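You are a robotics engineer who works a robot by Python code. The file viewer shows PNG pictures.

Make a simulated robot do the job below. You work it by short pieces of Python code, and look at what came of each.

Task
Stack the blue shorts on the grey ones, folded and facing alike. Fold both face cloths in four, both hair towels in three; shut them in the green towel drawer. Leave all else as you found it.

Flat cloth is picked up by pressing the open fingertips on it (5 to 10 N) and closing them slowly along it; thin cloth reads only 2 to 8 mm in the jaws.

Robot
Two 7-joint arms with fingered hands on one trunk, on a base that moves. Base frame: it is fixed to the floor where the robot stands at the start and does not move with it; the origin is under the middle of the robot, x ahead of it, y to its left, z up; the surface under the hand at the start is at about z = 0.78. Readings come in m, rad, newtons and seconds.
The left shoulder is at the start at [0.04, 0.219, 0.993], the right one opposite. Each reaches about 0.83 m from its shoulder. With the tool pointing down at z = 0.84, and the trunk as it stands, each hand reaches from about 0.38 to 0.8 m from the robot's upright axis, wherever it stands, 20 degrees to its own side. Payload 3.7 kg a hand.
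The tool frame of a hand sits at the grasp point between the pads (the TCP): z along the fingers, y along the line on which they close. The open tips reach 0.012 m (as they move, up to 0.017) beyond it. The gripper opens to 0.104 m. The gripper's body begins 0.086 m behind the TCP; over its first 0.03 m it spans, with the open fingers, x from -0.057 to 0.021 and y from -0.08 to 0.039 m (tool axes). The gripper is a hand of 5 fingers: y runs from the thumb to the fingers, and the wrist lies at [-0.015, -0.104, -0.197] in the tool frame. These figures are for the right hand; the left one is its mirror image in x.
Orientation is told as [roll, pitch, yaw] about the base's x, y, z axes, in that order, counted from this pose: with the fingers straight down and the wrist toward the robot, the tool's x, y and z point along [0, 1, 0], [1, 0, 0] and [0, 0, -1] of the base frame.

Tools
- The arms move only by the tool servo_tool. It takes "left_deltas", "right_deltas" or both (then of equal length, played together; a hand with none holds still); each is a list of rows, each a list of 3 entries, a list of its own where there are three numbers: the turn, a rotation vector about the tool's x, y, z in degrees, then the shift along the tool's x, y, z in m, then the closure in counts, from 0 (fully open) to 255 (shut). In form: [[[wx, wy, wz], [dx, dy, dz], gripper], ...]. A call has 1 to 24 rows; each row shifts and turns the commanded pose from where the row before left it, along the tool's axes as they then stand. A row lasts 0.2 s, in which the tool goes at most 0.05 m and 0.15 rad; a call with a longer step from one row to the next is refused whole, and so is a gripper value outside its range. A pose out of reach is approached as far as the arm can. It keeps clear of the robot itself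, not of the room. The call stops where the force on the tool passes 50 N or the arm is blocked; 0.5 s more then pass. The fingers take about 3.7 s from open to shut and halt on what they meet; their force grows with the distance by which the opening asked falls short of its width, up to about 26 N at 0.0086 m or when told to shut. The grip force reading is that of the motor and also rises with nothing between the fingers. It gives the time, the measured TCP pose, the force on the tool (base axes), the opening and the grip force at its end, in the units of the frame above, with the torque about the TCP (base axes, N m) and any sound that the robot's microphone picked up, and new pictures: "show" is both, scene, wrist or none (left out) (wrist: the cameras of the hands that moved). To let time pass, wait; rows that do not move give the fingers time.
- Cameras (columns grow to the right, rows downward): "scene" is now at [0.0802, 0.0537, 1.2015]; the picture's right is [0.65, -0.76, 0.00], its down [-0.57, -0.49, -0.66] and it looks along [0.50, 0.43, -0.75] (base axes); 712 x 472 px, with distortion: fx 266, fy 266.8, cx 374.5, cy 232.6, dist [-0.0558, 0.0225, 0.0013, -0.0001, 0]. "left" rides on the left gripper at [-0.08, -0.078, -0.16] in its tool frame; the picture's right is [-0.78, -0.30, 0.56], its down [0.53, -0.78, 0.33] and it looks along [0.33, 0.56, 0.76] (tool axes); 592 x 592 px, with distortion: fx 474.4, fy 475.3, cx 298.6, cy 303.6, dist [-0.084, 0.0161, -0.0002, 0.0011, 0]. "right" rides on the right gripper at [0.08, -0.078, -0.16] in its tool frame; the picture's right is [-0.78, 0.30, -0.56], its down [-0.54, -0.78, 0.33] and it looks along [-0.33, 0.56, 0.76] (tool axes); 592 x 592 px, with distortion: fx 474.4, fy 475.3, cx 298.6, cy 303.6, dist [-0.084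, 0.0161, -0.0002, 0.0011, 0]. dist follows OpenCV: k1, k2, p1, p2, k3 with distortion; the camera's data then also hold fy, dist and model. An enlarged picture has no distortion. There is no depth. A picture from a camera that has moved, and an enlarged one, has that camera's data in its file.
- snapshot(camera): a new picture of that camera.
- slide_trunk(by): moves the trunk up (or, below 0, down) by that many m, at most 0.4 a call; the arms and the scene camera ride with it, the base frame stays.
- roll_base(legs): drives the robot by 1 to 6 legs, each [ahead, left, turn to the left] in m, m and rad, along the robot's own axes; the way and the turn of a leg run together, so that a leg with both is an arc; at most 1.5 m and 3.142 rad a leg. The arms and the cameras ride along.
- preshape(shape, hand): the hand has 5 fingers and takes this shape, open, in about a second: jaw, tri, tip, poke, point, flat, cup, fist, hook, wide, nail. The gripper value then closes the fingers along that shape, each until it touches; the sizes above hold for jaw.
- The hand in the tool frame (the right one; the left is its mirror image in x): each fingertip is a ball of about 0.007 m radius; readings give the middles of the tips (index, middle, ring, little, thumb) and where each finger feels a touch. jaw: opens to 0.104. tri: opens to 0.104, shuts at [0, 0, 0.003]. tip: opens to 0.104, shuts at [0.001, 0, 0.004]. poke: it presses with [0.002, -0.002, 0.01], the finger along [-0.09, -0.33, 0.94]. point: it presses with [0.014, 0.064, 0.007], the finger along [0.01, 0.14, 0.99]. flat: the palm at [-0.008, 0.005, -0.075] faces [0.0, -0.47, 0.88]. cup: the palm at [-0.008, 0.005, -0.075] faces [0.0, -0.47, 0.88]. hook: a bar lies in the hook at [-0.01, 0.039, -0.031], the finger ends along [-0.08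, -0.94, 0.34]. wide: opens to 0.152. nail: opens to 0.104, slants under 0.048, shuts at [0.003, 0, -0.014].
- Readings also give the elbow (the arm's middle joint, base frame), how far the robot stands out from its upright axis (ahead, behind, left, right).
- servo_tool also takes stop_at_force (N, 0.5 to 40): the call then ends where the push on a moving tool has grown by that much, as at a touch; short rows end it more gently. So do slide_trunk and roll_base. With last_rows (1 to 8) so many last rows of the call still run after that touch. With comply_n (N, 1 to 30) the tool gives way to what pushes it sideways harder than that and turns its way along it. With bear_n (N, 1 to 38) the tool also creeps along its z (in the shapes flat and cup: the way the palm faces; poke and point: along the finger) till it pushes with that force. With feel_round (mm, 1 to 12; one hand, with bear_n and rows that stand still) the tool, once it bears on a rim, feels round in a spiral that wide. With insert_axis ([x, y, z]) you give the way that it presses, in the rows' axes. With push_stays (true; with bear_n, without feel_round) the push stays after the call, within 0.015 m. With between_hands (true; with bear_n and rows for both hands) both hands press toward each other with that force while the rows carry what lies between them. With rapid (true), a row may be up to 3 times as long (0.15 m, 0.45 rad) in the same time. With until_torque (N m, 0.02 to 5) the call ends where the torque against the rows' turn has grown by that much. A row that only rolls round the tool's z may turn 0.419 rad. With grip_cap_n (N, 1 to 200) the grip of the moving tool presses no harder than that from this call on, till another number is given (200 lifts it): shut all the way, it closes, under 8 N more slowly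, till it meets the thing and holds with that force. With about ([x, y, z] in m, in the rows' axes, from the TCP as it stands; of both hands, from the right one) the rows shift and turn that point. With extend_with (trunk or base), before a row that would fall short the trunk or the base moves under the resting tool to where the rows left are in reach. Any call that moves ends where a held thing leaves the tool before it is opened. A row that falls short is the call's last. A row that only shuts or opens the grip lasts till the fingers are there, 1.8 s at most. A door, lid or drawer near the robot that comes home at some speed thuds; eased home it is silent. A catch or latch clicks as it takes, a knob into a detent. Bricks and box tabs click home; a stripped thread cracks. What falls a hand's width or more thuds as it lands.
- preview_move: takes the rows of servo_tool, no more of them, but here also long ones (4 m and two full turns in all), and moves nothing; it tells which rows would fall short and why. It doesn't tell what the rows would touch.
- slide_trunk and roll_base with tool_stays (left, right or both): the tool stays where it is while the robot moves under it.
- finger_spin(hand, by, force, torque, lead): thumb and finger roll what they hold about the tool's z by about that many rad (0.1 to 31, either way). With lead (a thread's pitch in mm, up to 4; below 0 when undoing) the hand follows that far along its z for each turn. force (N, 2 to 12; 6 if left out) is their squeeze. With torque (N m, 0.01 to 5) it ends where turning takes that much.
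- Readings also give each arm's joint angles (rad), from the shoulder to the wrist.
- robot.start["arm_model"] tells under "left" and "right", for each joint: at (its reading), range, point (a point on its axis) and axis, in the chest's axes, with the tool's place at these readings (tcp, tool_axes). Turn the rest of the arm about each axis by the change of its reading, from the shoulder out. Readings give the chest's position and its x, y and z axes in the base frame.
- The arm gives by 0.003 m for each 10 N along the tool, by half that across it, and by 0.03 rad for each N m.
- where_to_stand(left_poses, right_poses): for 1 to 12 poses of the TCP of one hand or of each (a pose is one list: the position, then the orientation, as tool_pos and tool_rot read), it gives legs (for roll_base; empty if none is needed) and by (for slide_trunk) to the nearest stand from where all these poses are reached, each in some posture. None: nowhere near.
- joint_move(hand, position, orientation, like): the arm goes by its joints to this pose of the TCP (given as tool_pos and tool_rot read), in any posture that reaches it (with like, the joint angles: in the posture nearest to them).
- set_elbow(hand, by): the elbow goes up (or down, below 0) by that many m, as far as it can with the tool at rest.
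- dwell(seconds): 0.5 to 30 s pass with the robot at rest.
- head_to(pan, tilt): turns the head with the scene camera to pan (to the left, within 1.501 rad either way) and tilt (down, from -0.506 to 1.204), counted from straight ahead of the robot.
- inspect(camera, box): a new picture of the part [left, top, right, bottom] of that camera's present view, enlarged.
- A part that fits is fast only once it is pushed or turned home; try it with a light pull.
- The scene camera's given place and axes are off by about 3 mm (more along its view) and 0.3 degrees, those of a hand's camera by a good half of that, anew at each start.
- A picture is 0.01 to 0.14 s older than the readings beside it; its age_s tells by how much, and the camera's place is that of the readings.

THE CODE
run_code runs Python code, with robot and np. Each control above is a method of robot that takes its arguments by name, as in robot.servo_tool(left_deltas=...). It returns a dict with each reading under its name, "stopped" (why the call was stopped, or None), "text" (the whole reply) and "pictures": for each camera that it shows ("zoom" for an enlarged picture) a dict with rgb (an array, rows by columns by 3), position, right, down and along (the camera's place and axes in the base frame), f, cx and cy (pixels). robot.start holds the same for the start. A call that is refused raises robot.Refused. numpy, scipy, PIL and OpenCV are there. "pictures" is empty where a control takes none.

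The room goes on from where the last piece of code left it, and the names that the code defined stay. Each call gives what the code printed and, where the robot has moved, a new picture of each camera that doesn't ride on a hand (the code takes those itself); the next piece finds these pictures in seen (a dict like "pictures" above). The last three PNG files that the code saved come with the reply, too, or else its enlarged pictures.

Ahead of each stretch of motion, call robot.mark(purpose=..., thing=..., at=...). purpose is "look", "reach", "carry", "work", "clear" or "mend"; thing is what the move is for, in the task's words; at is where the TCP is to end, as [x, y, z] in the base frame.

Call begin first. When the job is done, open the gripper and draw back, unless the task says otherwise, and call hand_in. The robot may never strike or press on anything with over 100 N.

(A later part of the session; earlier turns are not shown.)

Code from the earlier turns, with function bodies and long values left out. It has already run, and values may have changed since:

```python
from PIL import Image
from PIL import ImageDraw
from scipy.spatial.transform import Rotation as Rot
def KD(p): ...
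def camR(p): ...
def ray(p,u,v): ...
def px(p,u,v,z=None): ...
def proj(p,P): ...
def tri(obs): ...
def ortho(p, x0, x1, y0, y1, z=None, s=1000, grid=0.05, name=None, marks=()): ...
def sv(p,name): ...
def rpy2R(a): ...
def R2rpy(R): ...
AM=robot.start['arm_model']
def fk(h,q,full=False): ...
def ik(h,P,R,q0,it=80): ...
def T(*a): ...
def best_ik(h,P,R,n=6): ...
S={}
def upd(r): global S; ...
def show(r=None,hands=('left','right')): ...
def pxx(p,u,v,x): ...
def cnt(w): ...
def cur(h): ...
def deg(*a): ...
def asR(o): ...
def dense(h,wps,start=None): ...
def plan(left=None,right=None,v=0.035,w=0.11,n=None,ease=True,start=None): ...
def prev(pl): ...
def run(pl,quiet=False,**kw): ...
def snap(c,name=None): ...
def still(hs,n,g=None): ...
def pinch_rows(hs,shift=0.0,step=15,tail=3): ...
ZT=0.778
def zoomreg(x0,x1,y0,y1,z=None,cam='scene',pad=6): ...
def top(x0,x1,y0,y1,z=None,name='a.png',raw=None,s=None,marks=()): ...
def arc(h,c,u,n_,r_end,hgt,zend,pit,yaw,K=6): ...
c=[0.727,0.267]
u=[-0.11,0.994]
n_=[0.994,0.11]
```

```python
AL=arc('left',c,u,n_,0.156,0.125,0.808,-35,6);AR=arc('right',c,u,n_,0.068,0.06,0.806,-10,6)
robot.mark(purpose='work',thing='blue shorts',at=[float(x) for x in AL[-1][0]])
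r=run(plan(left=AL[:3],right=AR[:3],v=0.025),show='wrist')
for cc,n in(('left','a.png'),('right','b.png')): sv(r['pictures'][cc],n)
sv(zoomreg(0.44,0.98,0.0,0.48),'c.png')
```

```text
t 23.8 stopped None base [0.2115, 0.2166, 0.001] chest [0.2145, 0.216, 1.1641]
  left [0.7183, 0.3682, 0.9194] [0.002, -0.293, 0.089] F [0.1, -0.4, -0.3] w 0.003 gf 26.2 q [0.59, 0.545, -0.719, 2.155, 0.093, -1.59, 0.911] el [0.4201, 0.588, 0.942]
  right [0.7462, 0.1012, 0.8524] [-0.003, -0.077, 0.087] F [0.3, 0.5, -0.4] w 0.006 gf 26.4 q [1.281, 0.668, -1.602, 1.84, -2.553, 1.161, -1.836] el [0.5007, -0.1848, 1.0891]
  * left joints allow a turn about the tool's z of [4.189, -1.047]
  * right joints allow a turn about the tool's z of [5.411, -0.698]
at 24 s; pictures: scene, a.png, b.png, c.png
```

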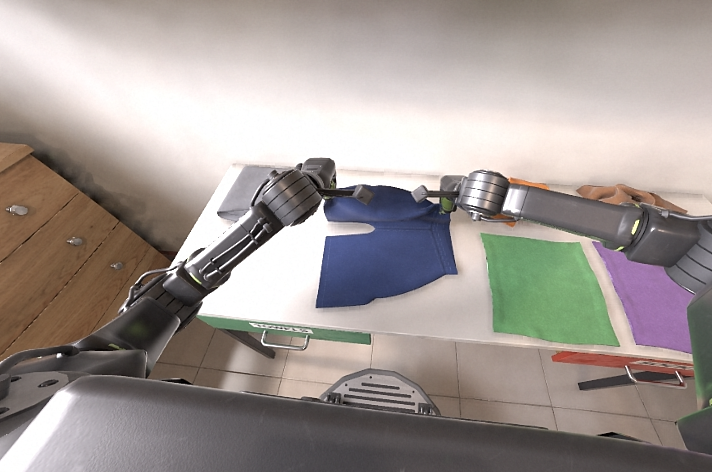

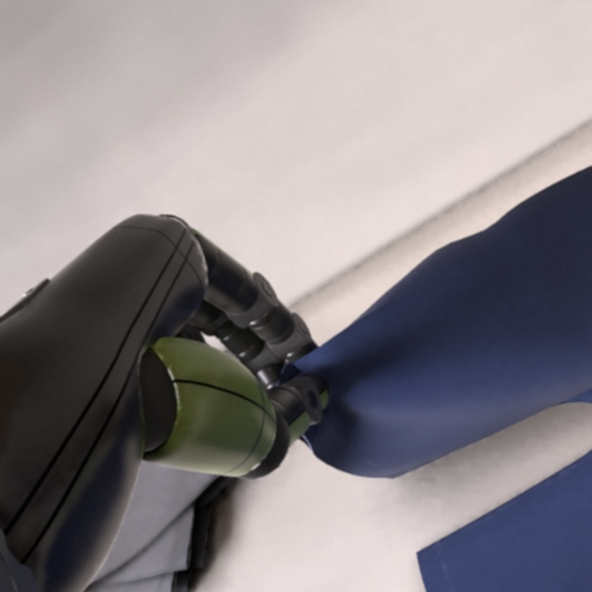

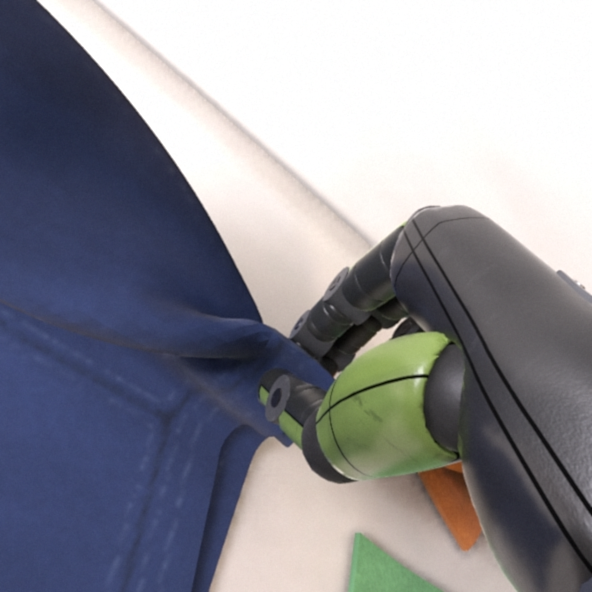

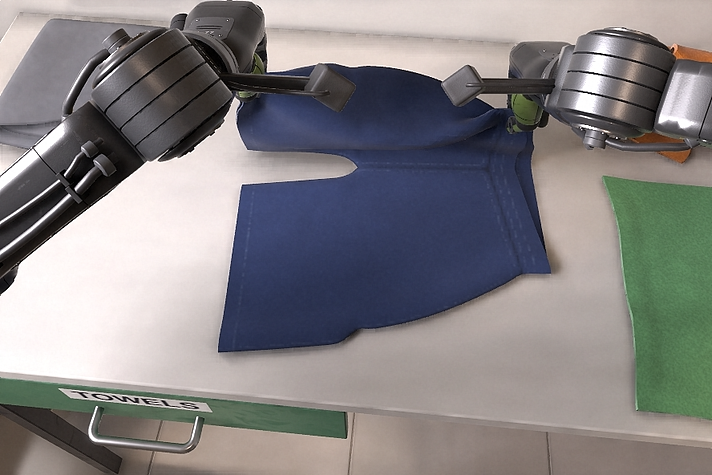

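```python
wl=[AL[3],AL[4],(np.array(AL[5][0])+[0,0,0.015],AL[5][1])];wr=[AR[3],AR[4],(np.array(AR[5][0])+[0,0,0.015],AR[5][1])]
r=run(plan(left=wl,right=wr,v=0.025),show='wrist')
for cc,n in(('left','a.png'),('right','b.png')): sv(r['pictures'][cc],n)
sv(zoomreg(0.44,0.9,0.0,0.48),'c.png')
```

```text
t 26.5 stopped None base [0.2115, 0.2166, 0.001] chest [0.2131, 0.2161, 1.1633]
  left [0.5604, 0.3518, 0.8231] [-0.004, -0.611, 0.106] F [0.7, -1.5, 0.0] w 0.003 gf 25.7 q [0.044, 0.702, -1.162, 2.337, -0.932, -1.435, 1.405] el [0.2722, 0.625, 0.9099]
  right [0.6775, 0.0945, 0.8208] [-0.002, -0.169, 0.11] F [-0.7, 1.0, -0.4] w 0.006 gf 26.1 q [1.372, 0.735, -1.95, 2.089, -2.854, 1.169, -1.452] el [0.4931, -0.2029, 1.108]
  * left joints allow a turn about the tool's z of [5.411, -1.745]
  * right joints allow a turn about the tool's z of [5.934, -1.047]
at 27 s; pictures: scene, a.png, b.png, c.png
```

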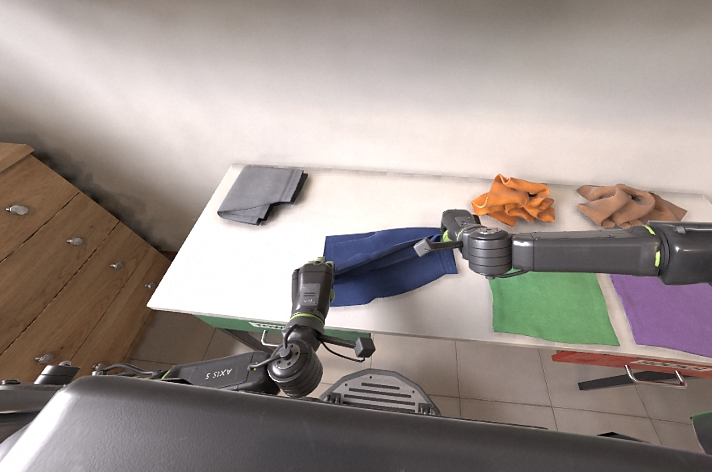

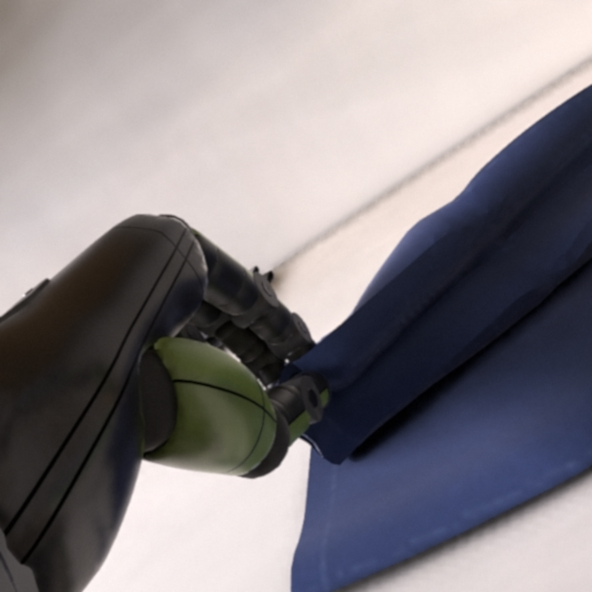

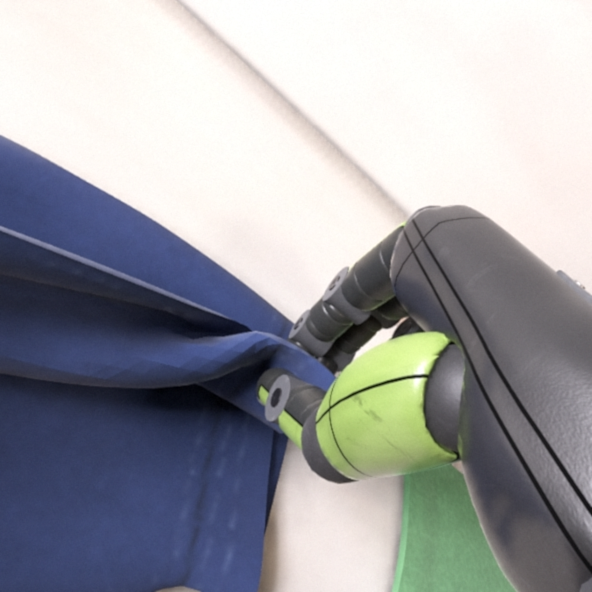

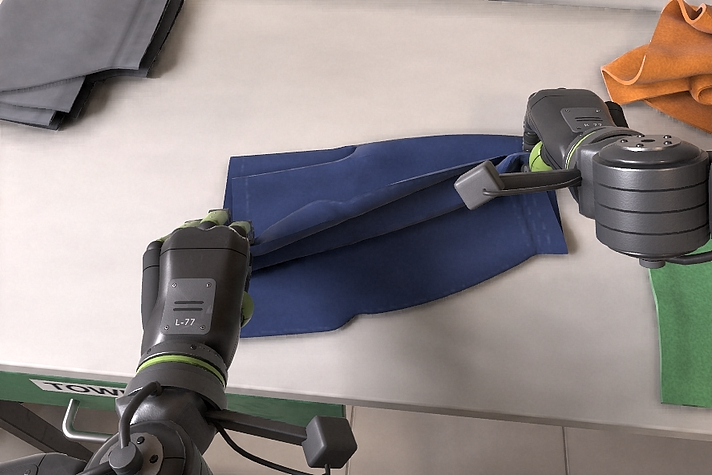

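```python
p=top(0.44,0.84,0.0,0.48,z=0.787,s=2000)
sv(zoomreg(0.55,0.8,0.05,0.3),'b.png')
sv(zoomreg(0.48,0.76,0.22,0.44),'c.png')
```

```text
at 27 s; pictures: a.png, b.png, c.png
```

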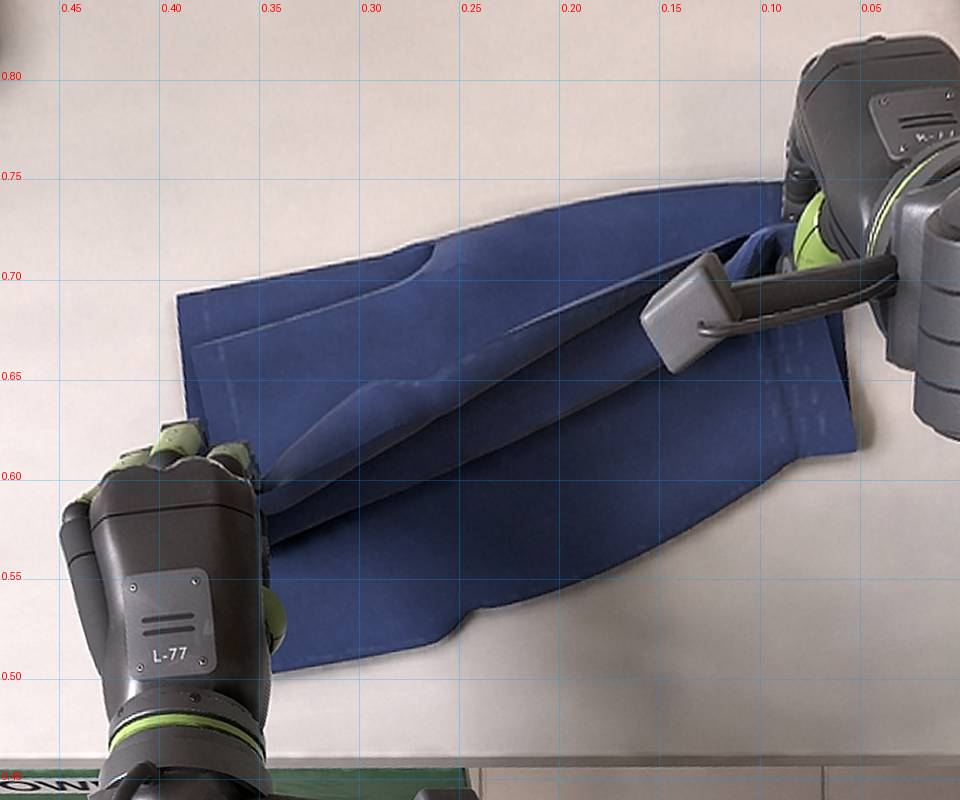

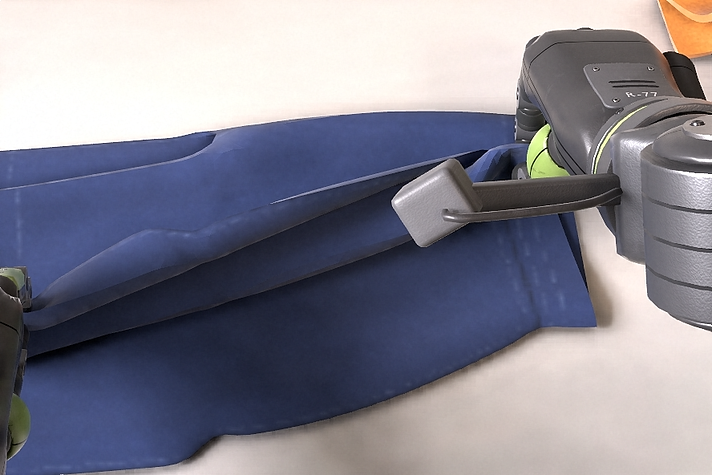

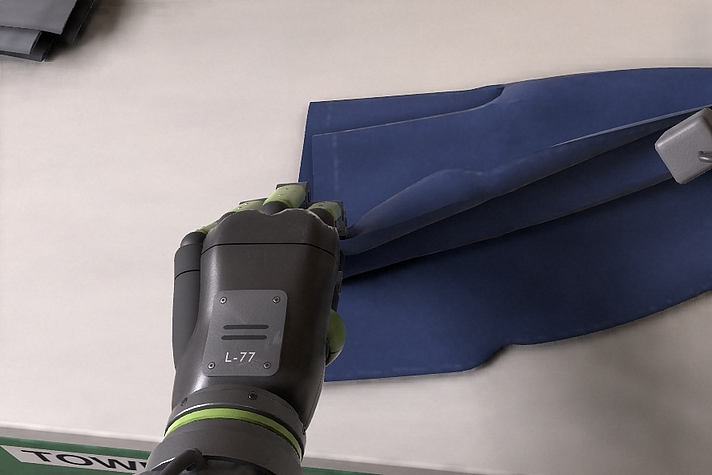

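```python
robot.mark(purpose='clear',thing='blue shorts',at=[0.56,0.352,0.817])
pL,RL=cur('left');pR,RR=cur('right')
r=run(plan(left=[(pL+[0.004,0,-0.006],None,255),(pL+[0.0,0,-0.005],None,cnt(0.035))],right=[(pR+[0,0,-0.008],None,255),(pR+[-0.006,0,-0.008],None,cnt(0.035))],n=8,ease=False),show='wrist')
for cc,n in(('left','b.png'),('right','c.png')): sv(r['pictures'][cc],n)
p=top(0.44,0.84,0.0,0.48,z=0.787,s=2000)
```

```text
t 29.1 stopped None base [0.2115, 0.2166, 0.001] chest [0.2129, 0.2158, 1.1637]
  left [0.5612, 0.3522, 0.8181] [-0.002, -0.611, 0.106] F [0.1, -0.2, 0.3] w 0.034 gf 0.1 q [0.042, 0.702, -1.161, 2.32, -0.935, -1.424, 1.421] el [0.271, 0.626, 0.9111]
  right [0.6747, 0.0928, 0.8143] [-0.002, -0.176, 0.108] F [0.1, 0.0, -0.3] w 0.0338 gf 0.0 q [1.649, 0.586, -2.327, 2.087, -2.873, 1.093, -1.119] el [0.5239, -0.167, 1.172]
  * left joints allow a turn about the tool's z of [5.411, -1.745]
  * right joints allow a turn about the tool's z of [5.76, 0.0]
at 29 s; pictures: scene, b.png, c.png, a.png
```

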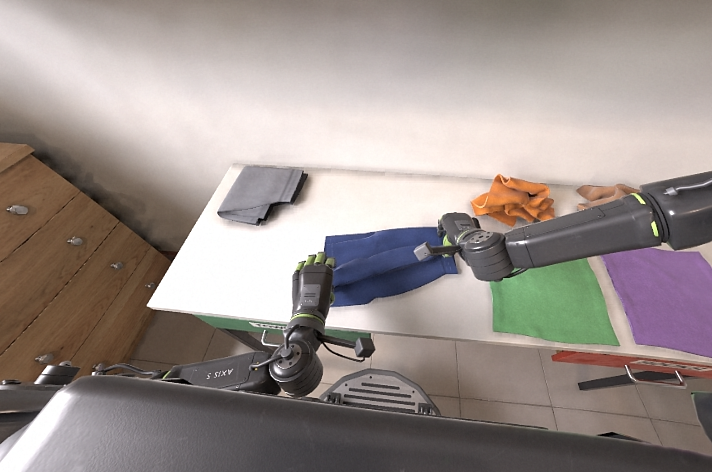

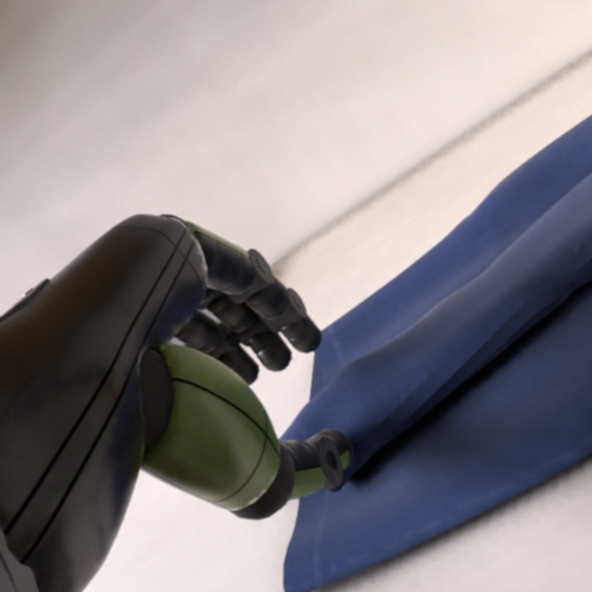

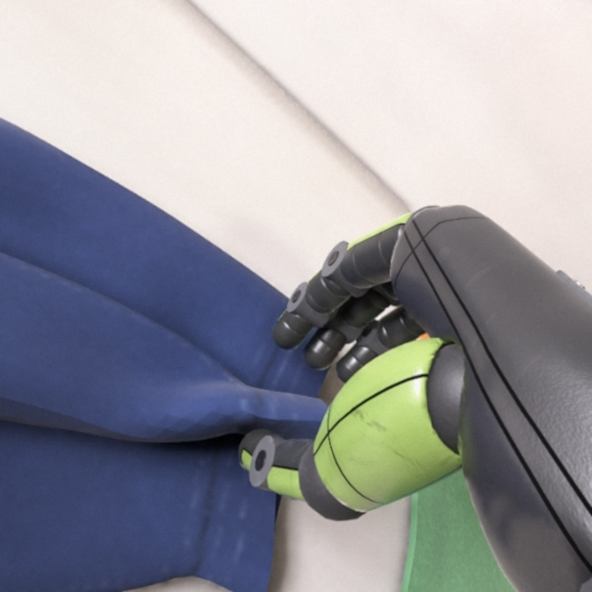

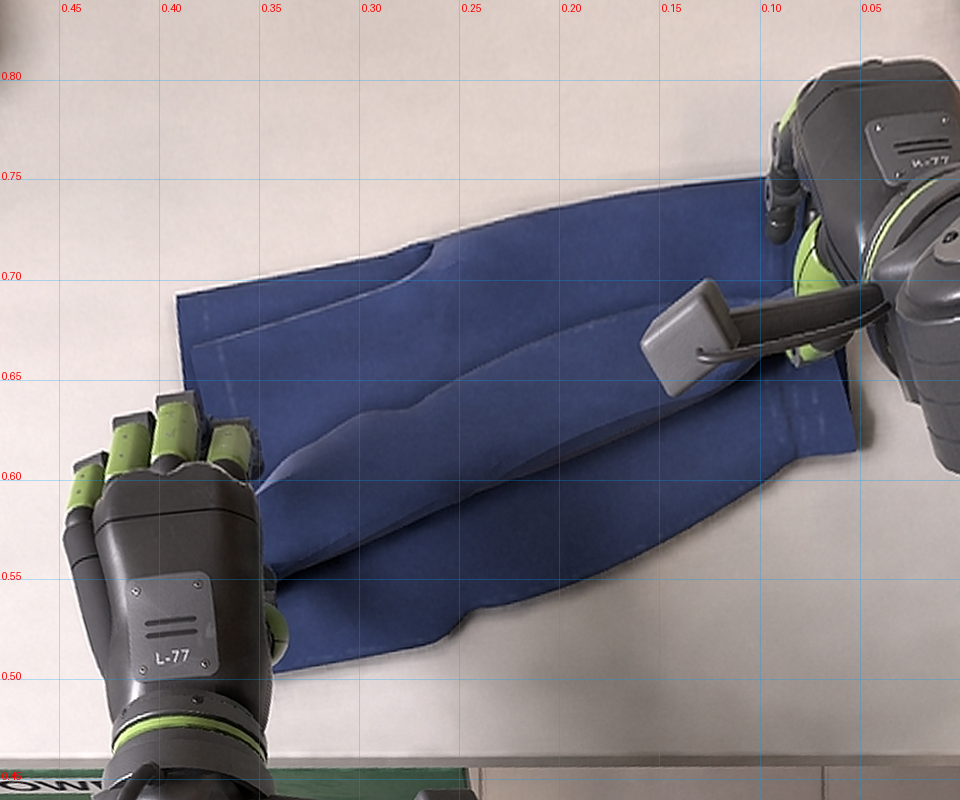

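```python
Lp=snap('left');Rp=snap('right');Sp=p
a=robot.inspect(camera='left',box=[240,150,592,502])['pictures']['zoom'];sv(a,'a.png')
b=robot.inspect(camera='right',box=[0,180,380,560])['pictures']['zoom'];sv(b,'b.png')
sv(Sp,'c.png')
for h in('left','right'):
    P,R=cur(h);print(h,[P+R@np.array(t) for t in S[h+'_fingertips']])
```

```text
left [array([0.583, 0.349, 0.829]), array([0.581, 0.366, 0.829]), array([0.579, 0.38 , 0.833]), array([0.572, 0.395, 0.843]), array([0.542, 0.35 , 0.802])]
right [array([0.698, 0.102, 0.814]), array([0.701, 0.085, 0.815]), array([0.702, 0.068, 0.818]), array([0.704, 0.053, 0.831]), array([0.651, 0.09 , 0.807])]
at 29 s; pictures: a.png, b.png, c.png
```

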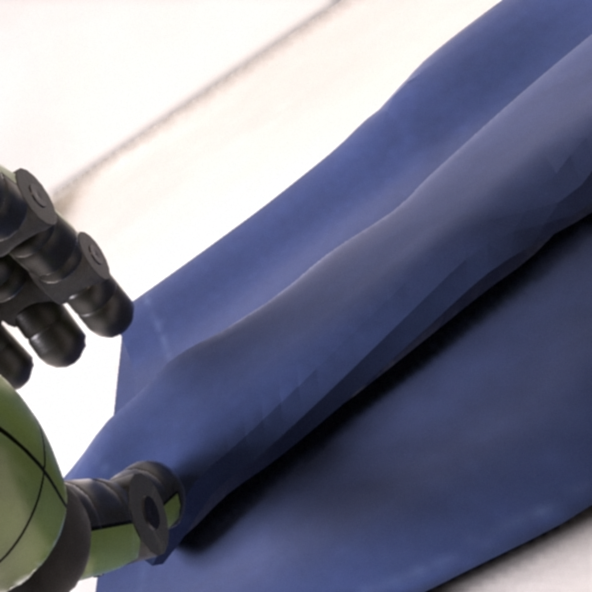

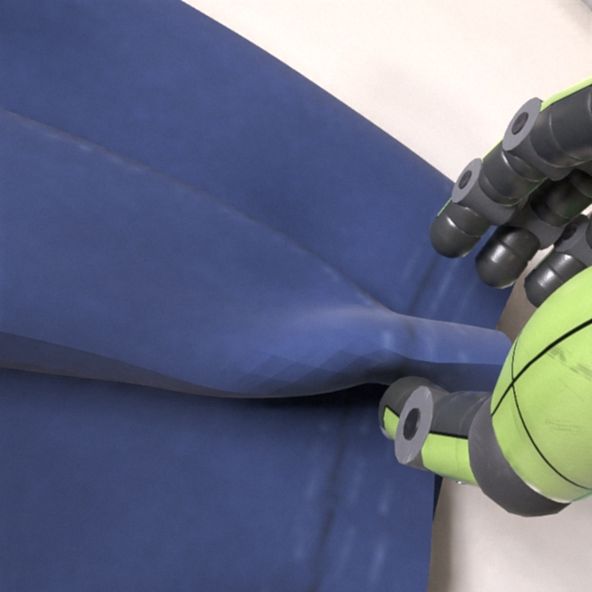

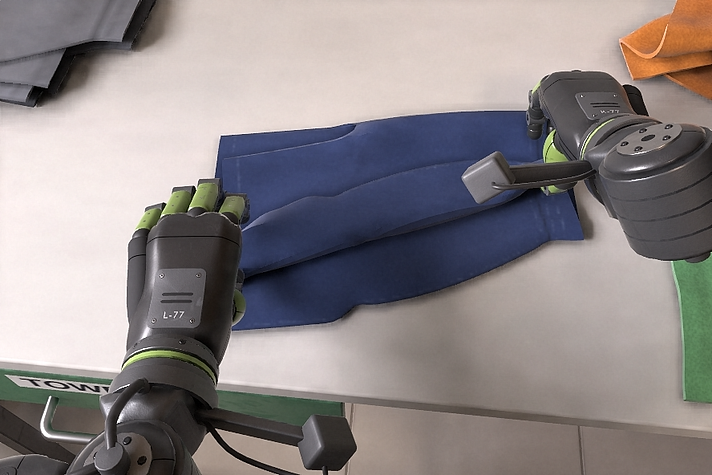

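```python
print('notch',tri([(a,395,208),(Sp,338,195)]))
print('bump',tri([(a,330,252),(Sp,305,197)]))
print('top leg inner hem corner',tri([(a,135,302),(Sp,220,135)]),tri([(a,135,302),(Sp,223,158)]))
print('waist cuff start',[px(b,392,310,z) for z in(0.79,0.80,0.81)])
# intersect curves: sample cuff edge in right cam, draw at several heights on the scene zoom
I=Image.fromarray(Sp['rgb']).resize((1424,950),Image.BICUBIC);D=ImageDraw.Draw(I)
for z,col in((0.785,'red'),(0.795,'yellow'),(0.805,'lime')):
    for uv in[(5,112),(100,148),(200,192),(300,247),(380,303)]:
        q=proj(Sp,px(b,*uv,z))[0]*2;D.ellipse([q[0]-2,q[1]-2,q[0]+2,q[1]+2],fill=col)
I.crop((400,150,1200,700)).save('a.png')
qL=np.array([0.927,0.3,-0.738,1.131,0.398,-1.201,0.585]);PL,RL_=fk('left',qL)
import itertools
M=np.diag([1,-1,1.])
for sg in itertools.product([1,-1],repeat=4):
    q=qL.copy();q[[2,4,5,6]]*=sg;P_,R_=fk('right',q)
    if np.linalg.norm(P_-M@PL)<0.02:print(sg,P_,R2rpy(R_),R2rpy(RL_))
```

```text
notch (array([0.638, 0.275, 0.785]), [0.003495591778579583, 0.003495591778579453])
bump (array([0.633, 0.301, 0.785]), [8.710973259621868e-05, 8.71097325960612e-05])
top leg inner hem corner (array([0.701, 0.397, 0.774]), [0.0011234630141955756, 0.001123463014195636]) (array([0.666, 0.382, 0.789]), [0.001190198228581476, 0.0011901982285815078])
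waist cuff start [array([0.682, 0.102, 0.79 ]), array([0.675, 0.106, 0.8  ]), array([0.668, 0.109, 0.81 ])]
(1, 1, 1, 1) [ 0.664 -0.172 -0.329] [-0.001 -0.007 -0.07 ] [ 0.005 -0.008  0.07 ]
at 29 s; pictures: a.png
```

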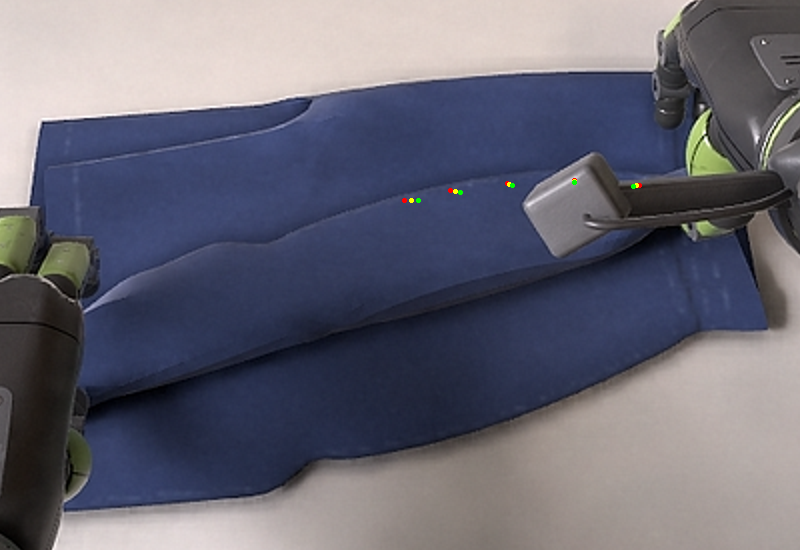

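```python
def tcp_for(tip,o,off): return np.array(tip)-asR(o)@np.array(off)
o=[0,18,22];w_=0.066;off=[0.005,w_/2+0.0075,0.0037]
st=tcp_for([0.664,0.272,0.799],o,off)
pL,_=cur('left');pR,_=cur('right')
pl=plan(left=[(pL+[-0.004,0,0.035],[0,-22,9],cnt(0.045)),(st+[-0.01,0.02,0.045],[0,10,20],cnt(w_)),(st,o,cnt(w_))],
        right=[(pR+[0.0,0,0.035],[0,-5,4],cnt(0.04)),([0.68,0.01,0.89],[0,0,0],cnt(0.05)),([0.67,-0.05,0.91],[0,0,0],cnt(0.05))],v=0.03)
if prev(pl):
    robot.mark(purpose='mend',thing='blue shorts',at=[float(x) for x in st])
    r=run(pl,show='wrist');sv(r['pictures']['left'],'b.png')
    p=top(0.44,0.84,0.0,0.48,z=0.785,s=2000)
```

```text
12 rows: left hand would fall short: row 9 (row 9: the arm would meet the robot's body; short by 0.009 m and 0.052 rad; another posture of the arm reaches the last pose; with extend_with the robot looks for a place from which the rows are in reach)
left fingertips at the last pose, as now bent (base frame): [[0.653, 0.255, 0.803], [0.647, 0.271, 0.804], [0.643, 0.287, 0.807], [0.642, 0.303, 0.818], [0.608, 0.244, 0.819]]
right fingertips at the last pose, as now bent (base frame): [[0.694, -0.044, 0.906], [0.695, -0.061, 0.906], [0.694, -0.077, 0.91], [0.696, -0.093, 0.922], [0.645, -0.05, 0.907]]
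at 29 s; pictures: scene
```

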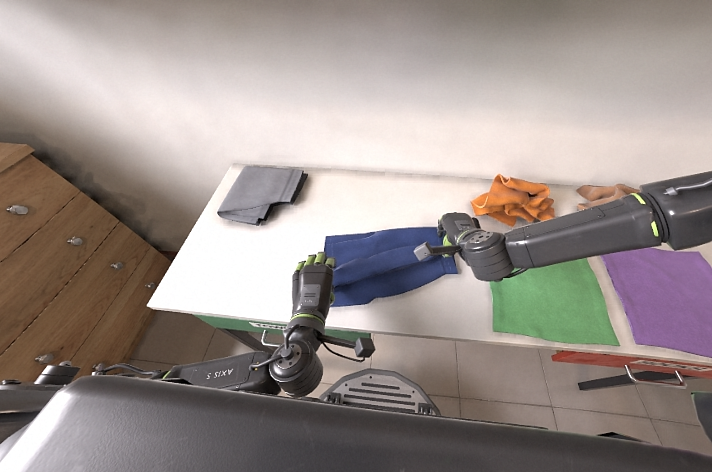

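```python
for o in ([0,18,10],[0,18,0],[0,14,5]):
    st=tcp_for([0.664,0.272,0.799],o,off);en=tcp_for([0.545,0.235,0.797],o,off)
    pl=plan(left=[(pL+[-0.004,0,0.035],[0,-22,6],cnt(0.045)),(st+[-0.01,0.03,0.045],[0,10,o[2]],cnt(w_)),(st,o,cnt(w_)),(en,o)],
        right=[(pR+[0.0,-0.005,0.04],[0,-5,4],cnt(0.04)),([0.68,-0.02,0.90],[0,0,0],cnt(0.05)),([0.67,-0.06,0.91],[0,0,0],cnt(0.05)),([0.67,-0.06,0.91],)],v=0.03)
    print(o);prev(pl)
```

```text
[0, 18, 10]
15 rows: every row is in reach
left fingertips at the last pose, as now bent (base frame): [[0.531, 0.221, 0.801], [0.528, 0.238, 0.801], [0.527, 0.254, 0.805], [0.53, 0.27, 0.816], [0.484, 0.219, 0.817]]
right fingertips at the last pose, as now bent (base frame): [[0.694, -0.053, 0.906], [0.695, -0.07, 0.906], [0.695, -0.086, 0.91], [0.697, -0.102, 0.922], [0.645, -0.059, 0.907]]
[0, 18, 0]
15 rows: every row is in reach
left fingertips at the last pose, as now bent (base frame): [[0.529, 0.224, 0.801], [0.529, 0.241, 0.801], [0.531, 0.257, 0.805], [0.537, 0.272, 0.816], [0.483, 0.23, 0.817]]
right fingertips at the last pose, as now bent (base frame): [[0.694, -0.054, 0.906], [0.695, -0.071, 0.906], [0.695, -0.087, 0.91], [0.696, -0.103, 0.922], [0.645, -0.06, 0.907]]
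[0, 14, 5]
15 rows: every row is in reach
left fingertips at the last pose, as now bent (base frame): [[0.53, 0.222, 0.8], [0.528, 0.239, 0.8], [0.529, 0.255, 0.804], [0.532, 0.271, 0.815], [0.482, 0.224, 0.813]]
right fingertips at the last pose, as now bent (base frame): [[0.694, -0.054, 0.906], [0.695, -0.071, 0.906], [0.695, -0.087, 0.91], [0.697, -0.103, 0.922], [0.645, -0.059, 0.907]]
at 29 s; pictures: scene
```

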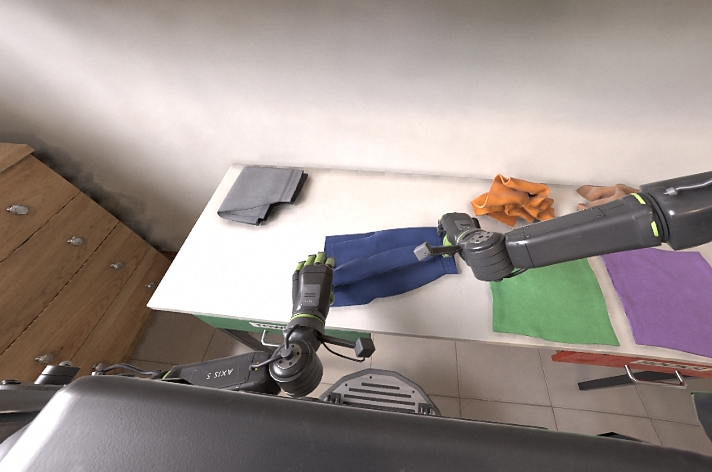

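```python
o=[0,18,10];st=tcp_for([0.664,0.272,0.799],o,off)
pl=plan(left=[(pL+[-0.004,0,0.035],[0,-22,6],cnt(0.045)),(st+[-0.01,0.03,0.045],[0,10,o[2]],cnt(w_)),(st,o,cnt(w_))],
        right=[(pR+[0.0,-0.005,0.04],[0,-5,4],cnt(0.04)),([0.68,-0.02,0.90],[0,0,0],cnt(0.05)),([0.67,-0.06,0.91],[0,0,0],cnt(0.05))],v=0.03)
robot.mark(purpose='mend',thing='blue shorts',at=[float(x) for x in st])
r=run(pl,show='wrist');sv(r['pictures']['left'],'b.png')
p=top(0.44,0.84,0.0,0.48,z=0.785,s=2000)
def tips(h):
    P,R=cur(h);return np.array([P+R@np.array(t) for t in S[h+'_fingertips']])
print(tips('left'))
```

```text
t 31.8 stopped None base [0.2115, 0.2166, 0.001] chest [0.2142, 0.2144, 1.1637]
  left [0.6279, 0.2593, 0.8142] [0.009, 0.316, 0.176] F [-0.1, -0.1, 0.3] w 0.0648 gf 0.0 q [0.6, 0.225, -0.845, 1.869, 0.33, -1.918, 1.073] el [0.4401, 0.491, 0.9141]
  right [0.6699, -0.0599, 0.9096] [-0.005, 0.003, -0.005] F [0.3, 0.3, 0.2] w 0.0495 gf 0.0 q [1.885, 1.168, -2.143, 2.155, -2.267, 0.977, -1.89] el [0.3869, -0.289, 1.1971]
  * left joints allow a turn about the tool's z of [3.84, -0.175]
  * right joints allow a turn about the tool's z of [5.411, -0.524]
[[0.666 0.26  0.798]
 [0.663 0.277 0.798]
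 [0.66  0.292 0.802]
 [0.664 0.309 0.814]
 [0.589 0.251 0.824]]
at 32 s; pictures: scene, b.png, a.png
```

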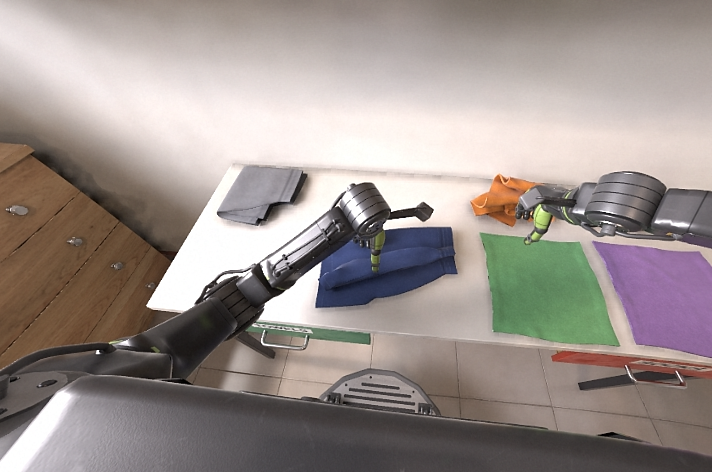

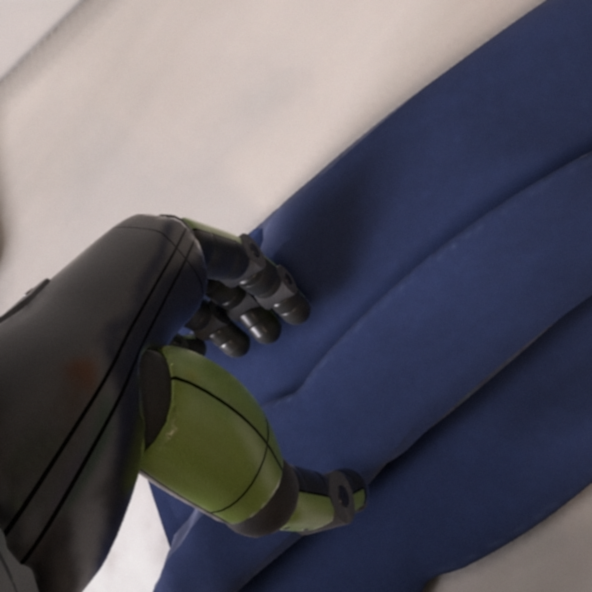

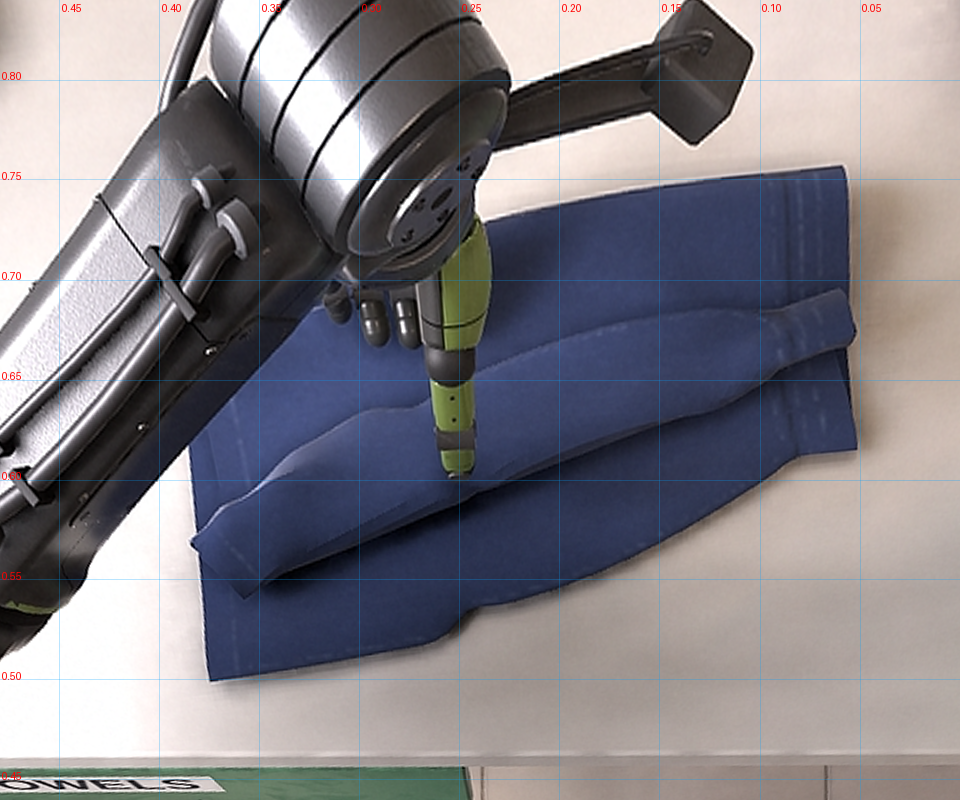

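```python
a1=tcp_for([0.655,0.268,0.7915],o,off);a2=tcp_for([0.60,0.247,0.7915],o,off)
robot.mark(purpose='mend',thing='blue shorts',at=[float(x) for x in a2])
r=run(plan(left=[(a1,o),(a2,o)],v=0.012),show='wrist');sv(r['pictures']['left'],'b.png')
p=top(0.44,0.84,0.0,0.48,z=0.785,s=2000)
print(tips('left'))
```

```text
t 34.5 stopped None base [0.2115, 0.2166, 0.001] chest [0.2136, 0.214, 1.1638]
  left [0.5638, 0.2366, 0.8083] [-0.007, 0.312, 0.171] F [0.0, -0.1, 0.3] w 0.065 gf 0.1 q [0.534, 0.234, -0.976, 2.037, 0.297, -1.984, 1.243] el [0.4212, 0.492, 0.9011]
  * left joints allow a turn about the tool's z of [4.363, 0.0]
[[0.602 0.237 0.792]
 [0.599 0.254 0.792]
 [0.596 0.269 0.796]
 [0.6   0.287 0.807]
 [0.525 0.229 0.818]]
at 35 s; pictures: scene, b.png, a.png
```

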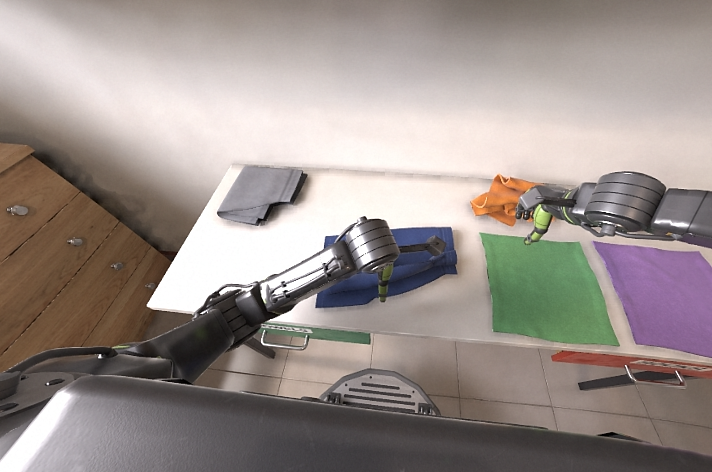

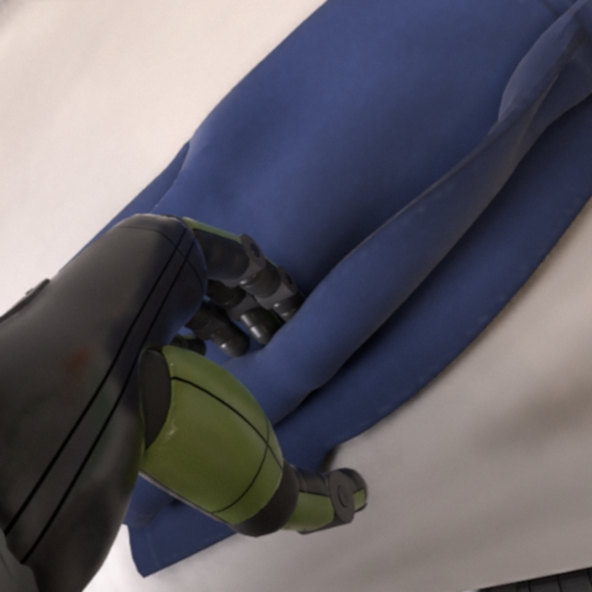

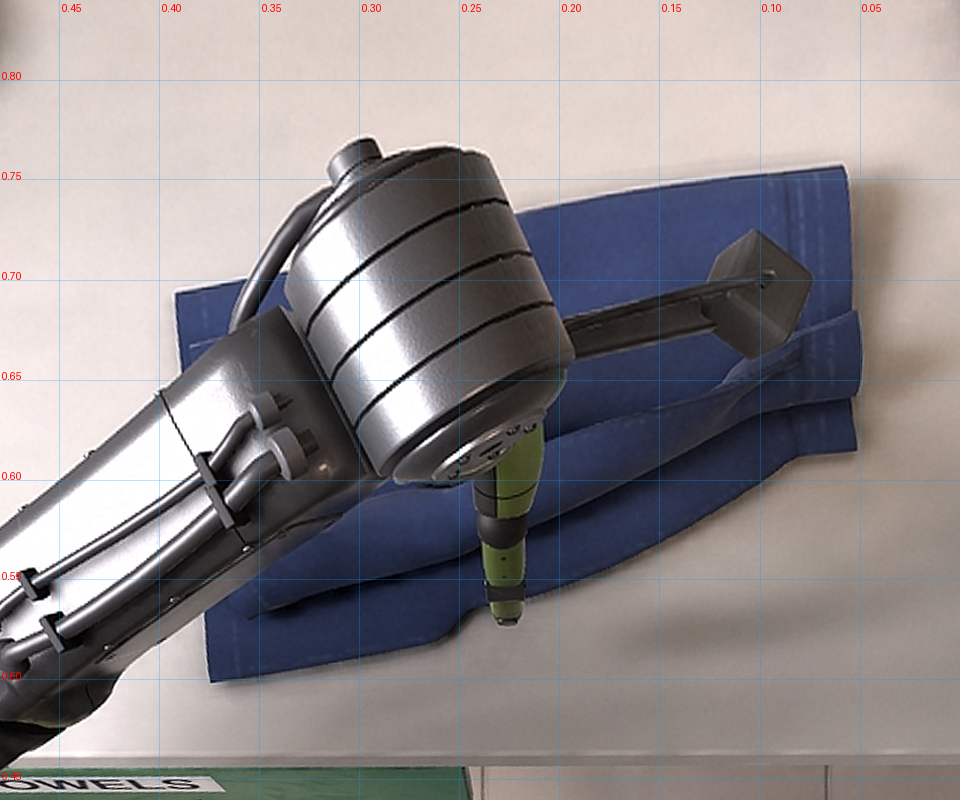

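```python
o2=[0,11,8]
a3=tcp_for([0.548,0.232,0.792],o2,off);a4=tcp_for([0.535,0.232,0.80],o2,off)
pl=plan(left=[(a3,o2),(a4,o2)],v=0.012)
if prev(pl):
    robot.mark(purpose='mend',thing='blue shorts',at=[float(x) for x in a4])
    r=run(pl,show='wrist');sv(r['pictures']['left'],'b.png')
    p=top(0.44,0.84,0.0,0.48,z=0.785,s=2000)
```

```text
8 rows: every row is in reach
left fingertips at the last pose, as now bent (base frame): [[0.536, 0.221, 0.799], [0.534, 0.238, 0.799], [0.532, 0.254, 0.803], [0.534, 0.27, 0.815], [0.457, 0.215, 0.816]]
t 36.5 stopped None base [0.2115, 0.2166, 0.001] chest [0.2135, 0.214, 1.164]
  left [0.4969, 0.2219, 0.8112] [0.003, 0.19, 0.141] F [0.2, 0.0, 0.1] w 0.065 gf 0.0 q [0.777, 0.295, -1.461, 2.231, 0.382, -2.011, 1.733] el [0.471, 0.508, 0.9451]
  * left joints allow a turn about the tool's z of [4.887, 0.0]
at 37 s; pictures: scene, b.png, a.png
```

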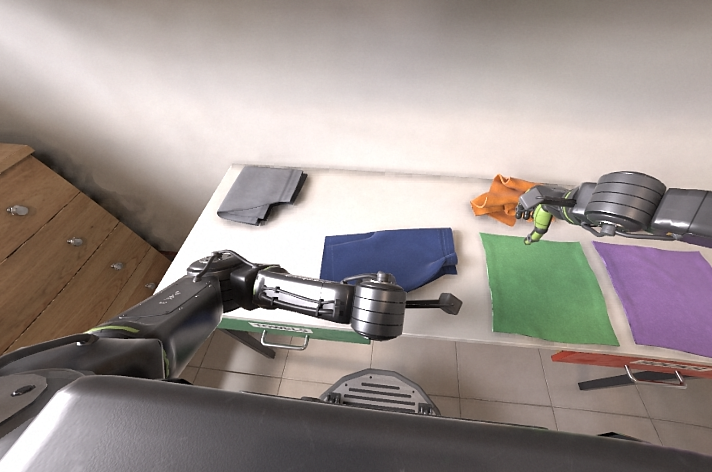

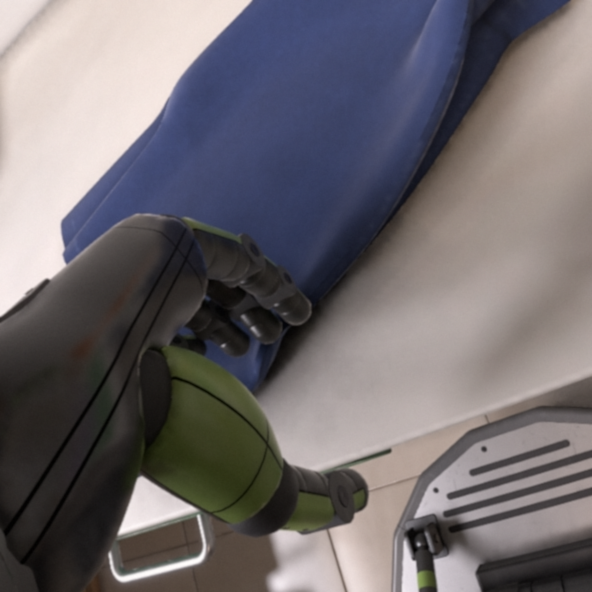

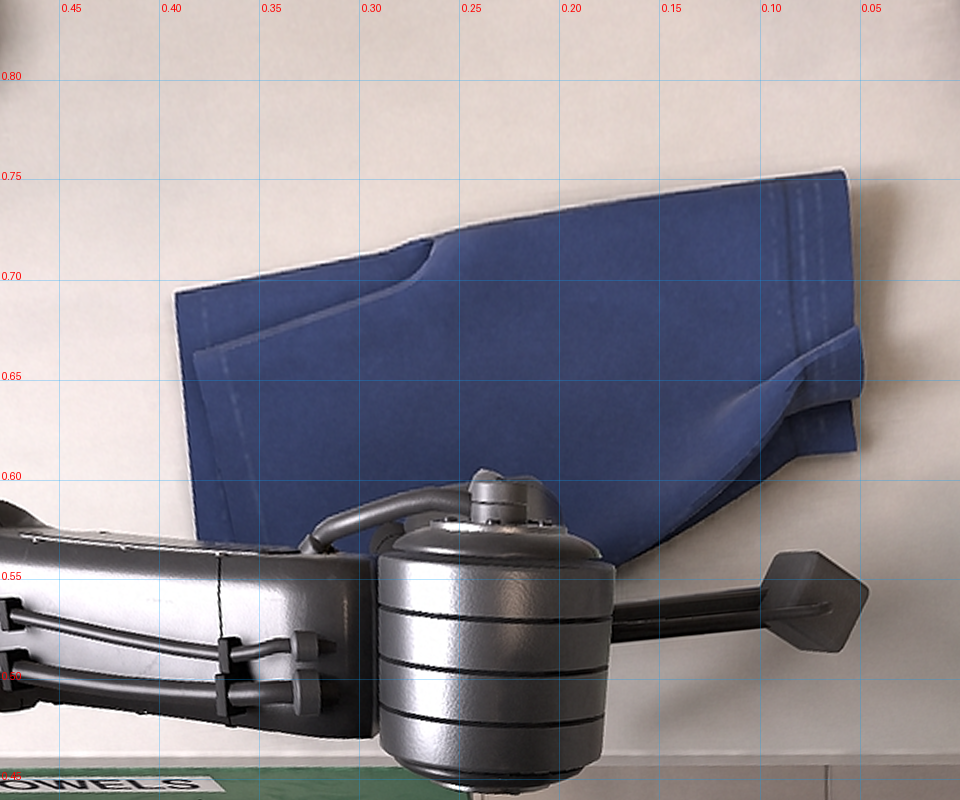

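```python
from scipy.optimize import least_squares
def chest(): return np.array(S['chest position']),np.array(S['chest axes']).T
def ik2(h,P,R,q0,qref=None,wq=0.004):
    rg=np.array(AM[h]['range']);qref=np.array(q0 if qref is None else qref)
    def f(q):
        p,Rt=fk(h,q);return np.r_[p-P,0.25*Rot.from_matrix(R.T@Rt).as_rotvec(),wq*(q-qref)]
    s=least_squares(f,np.clip(q0,rg[:,0]+.06,rg[:,1]-.06),bounds=(rg[:,0]+.05,rg[:,1]-.05))
    return s.x,np.linalg.norm(f(s.x)[:6])
QN=np.array([0.6,0.5,-0.8,1.8,0.1,-1.0,0.3])
def ikw(h,P,o,base=None,q0=QN,qref=QN):
    c,A=chest()
    if base is not None:
        c=np.array([base[0]+.003,base[1],base[3] if len(base)>3 else c[2]]);A=Rot.from_euler('z',base[2]).as_matrix()
    q,e=ik2(h,A.T@(np.array(P)-c),A.T@asR(o),q0,qref)
    return q,e,c+A@fk(h,q,True)[2][3]
def ori(yaw,lean=0,leandir=0,extra=0):
    # yaw of hand; then tool z leans by `lean` deg toward base heading `leandir`; extra = own pitch
    a=np.radians(leandir);ax=np.array([-np.sin(a),np.cos(a),0])
    return Rot.from_rotvec(-np.radians(lean)*ax).as_matrix()@asR([0,extra,yaw])
for b in([0.11,0.22,0],[0.05,0.22,0],[0.16,0.22,0]):
    print(b,'L',ikw('left',[0.682,0.24,0.79],ori(-84.5,25,5.5),b));print('   R',ikw('right',[0.565,0.228,0.79],ori(95.5,25,5.5),b))
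for b in([0.21,0.55,0],[0.21,0.62,0],[0.21,0.5,0.2]):
  for yy,zz in((0.53,0.98),(0.69,0.82)):
    print(b,yy,'L',ikw('left',[0.88,yy,zz],ori(-90,25,0),b));print('   R',ikw('right',[0.76,yy,zz],ori(90,25,0),b))
```

```text
[0.11, 0.22, 0] L (array([ 0.778,  0.322, -0.904,  1.366,  0.964, -0.945, -0.94 ]), np.float64(0.00028965318053705), array([0.376, 0.523, 0.956]))
   R (array([ 0.724,  0.479, -1.107,  1.77 ,  0.927, -0.934, -0.769]), np.float64(0.00023458134408567183), array([ 0.351, -0.131,  0.953]))
[0.05, 0.22, 0] L (array([ 0.854,  0.144, -0.732,  1.011,  0.99 , -0.973, -1.218]), np.float64(0.0003992295265355454), array([0.34 , 0.47 , 0.969]))
   R (array([ 0.733,  0.35 , -0.955,  1.522,  1.018, -0.992, -1.011]), np.float64(0.0002775761770087258), array([ 0.304, -0.094,  0.946]))
[0.16, 0.22, 0] L (array([ 0.75 ,  0.444, -1.024,  1.6  ,  0.898, -0.915, -0.729]), np.float64(0.00023933753660150144), array([0.41 , 0.558, 0.958]))
   R (array([ 0.717,  0.556, -1.217,  1.948,  0.802, -0.914, -0.575]), np.float64(0.0001895246474027814), array([ 0.391, -0.152,  0.958]))
[0.21, 0.55, 0] 0.53 L (array([ 1.222, -0.022, -0.566,  0.844,  0.98 , -1.302, -1.23 ]), np.float64(0.00045030594370989275), array([0.556, 0.75 , 1.073]))
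   R (array([ 1.013,  0.326, -0.737,  1.627,  1.092, -1.392, -0.803]), np.float64(0.00019190637184376733), array([0.519, 0.24 , 1.015]))
[0.21, 0.55, 0] 0.69 L (array([ 0.956,  0.208, -0.427,  0.77 ,  1.097, -1.204, -1.679]), np.float64(0.0005568588613753432), array([0.518, 0.825, 1.   ]))
   R (array([ 0.885, -0.047, -0.994,  1.163,  0.807, -0.979, -0.821]), np.float64(0.00028068783541752325), array([0.504, 0.361, 0.973]))
[0.21, 0.62, 0] 0.53 L (array([ 1.298, -0.203, -0.541,  0.626,  0.892, -1.207, -1.234]), np.float64(0.0006871659714930918), array([0.554, 0.763, 1.098]))
   R (array([ 0.957,  0.468, -0.633,  1.673,  1.193, -1.426, -0.912]), np.float64(0.00020159690568255024), array([0.497, 0.267, 1.011]))
[0.21, 0.62, 0] 0.69 L (array([ 0.972,  0.103, -0.502,  0.76 ,  1.046, -1.13 , -1.571]), np.float64(0.0005638583099644837), array([0.524, 0.861, 1.001]))
   R (array([ 0.848,  0.149, -0.972,  1.348,  0.893, -1.012, -0.854]), np.float64(0.000255937101696436), array([0.497, 0.369, 0.964]))
[0.21, 0.5, 0.2] 0.53 L (array([ 1.385, -0.277, -0.384,  0.393,  0.911, -1.254, -1.546]), np.float64(0.0014698716823032104), array([0.522, 0.688, 1.127]))
   R (array([ 0.979,  0.488, -0.733,  1.773,  1.044, -1.373, -0.608]), np.float64(0.00016343706043422265), array([0.564, 0.206, 1.017]))
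[0.21, 0.5, 0.2] 0.69 L (array([ 1.229, -0.065, -0.183,  0.165,  0.917, -1.134, -2.06 ]), np.float64(0.012457558203998242), array([0.512, 0.758, 1.078]))
   R (array([ 0.888,  0.083, -1.003,  1.255,  0.729, -0.971, -0.612]), np.float64(0.0002266490891676961), array([0.545, 0.332, 0.972]))
at 37 s; pictures: none, as the robot has not moved
```

```python
robot.mark(purpose='clear',thing='blue shorts',at=[0.42,0.222,0.811])
r=upd(robot.roll_base(legs=[[-0.08,0,0]]));show(r)
p=top(0.44,0.84,0.0,0.48,z=0.785,s=2000,raw='b.png')
sv(snap('left'),'c.png')
```

```text
t 38.2 stopped None base [0.1308, 0.2166, 0.002] chest [0.1324, 0.2143, 1.1638]
  left [0.4162, 0.2215, 0.8109] [0.003, 0.19, 0.141] F [0.3, -0.3, 0.5] w 0.065 gf 0.0 q [0.775, 0.295, -1.459, 2.227, 0.384, -2.009, 1.73] el [0.3901, 0.5082, 0.945]
  right [0.589, -0.0599, 0.9103] [-0.005, 0.003, -0.007] F [0.5, 0.0, 0.0] w 0.0495 gf 0.0 q [1.885, 1.166, -2.143, 2.154, -2.267, 0.976, -1.888] el [0.3079, -0.2891, 1.1971]
at 38 s; pictures: scene, a.png, b.png, c.png
```

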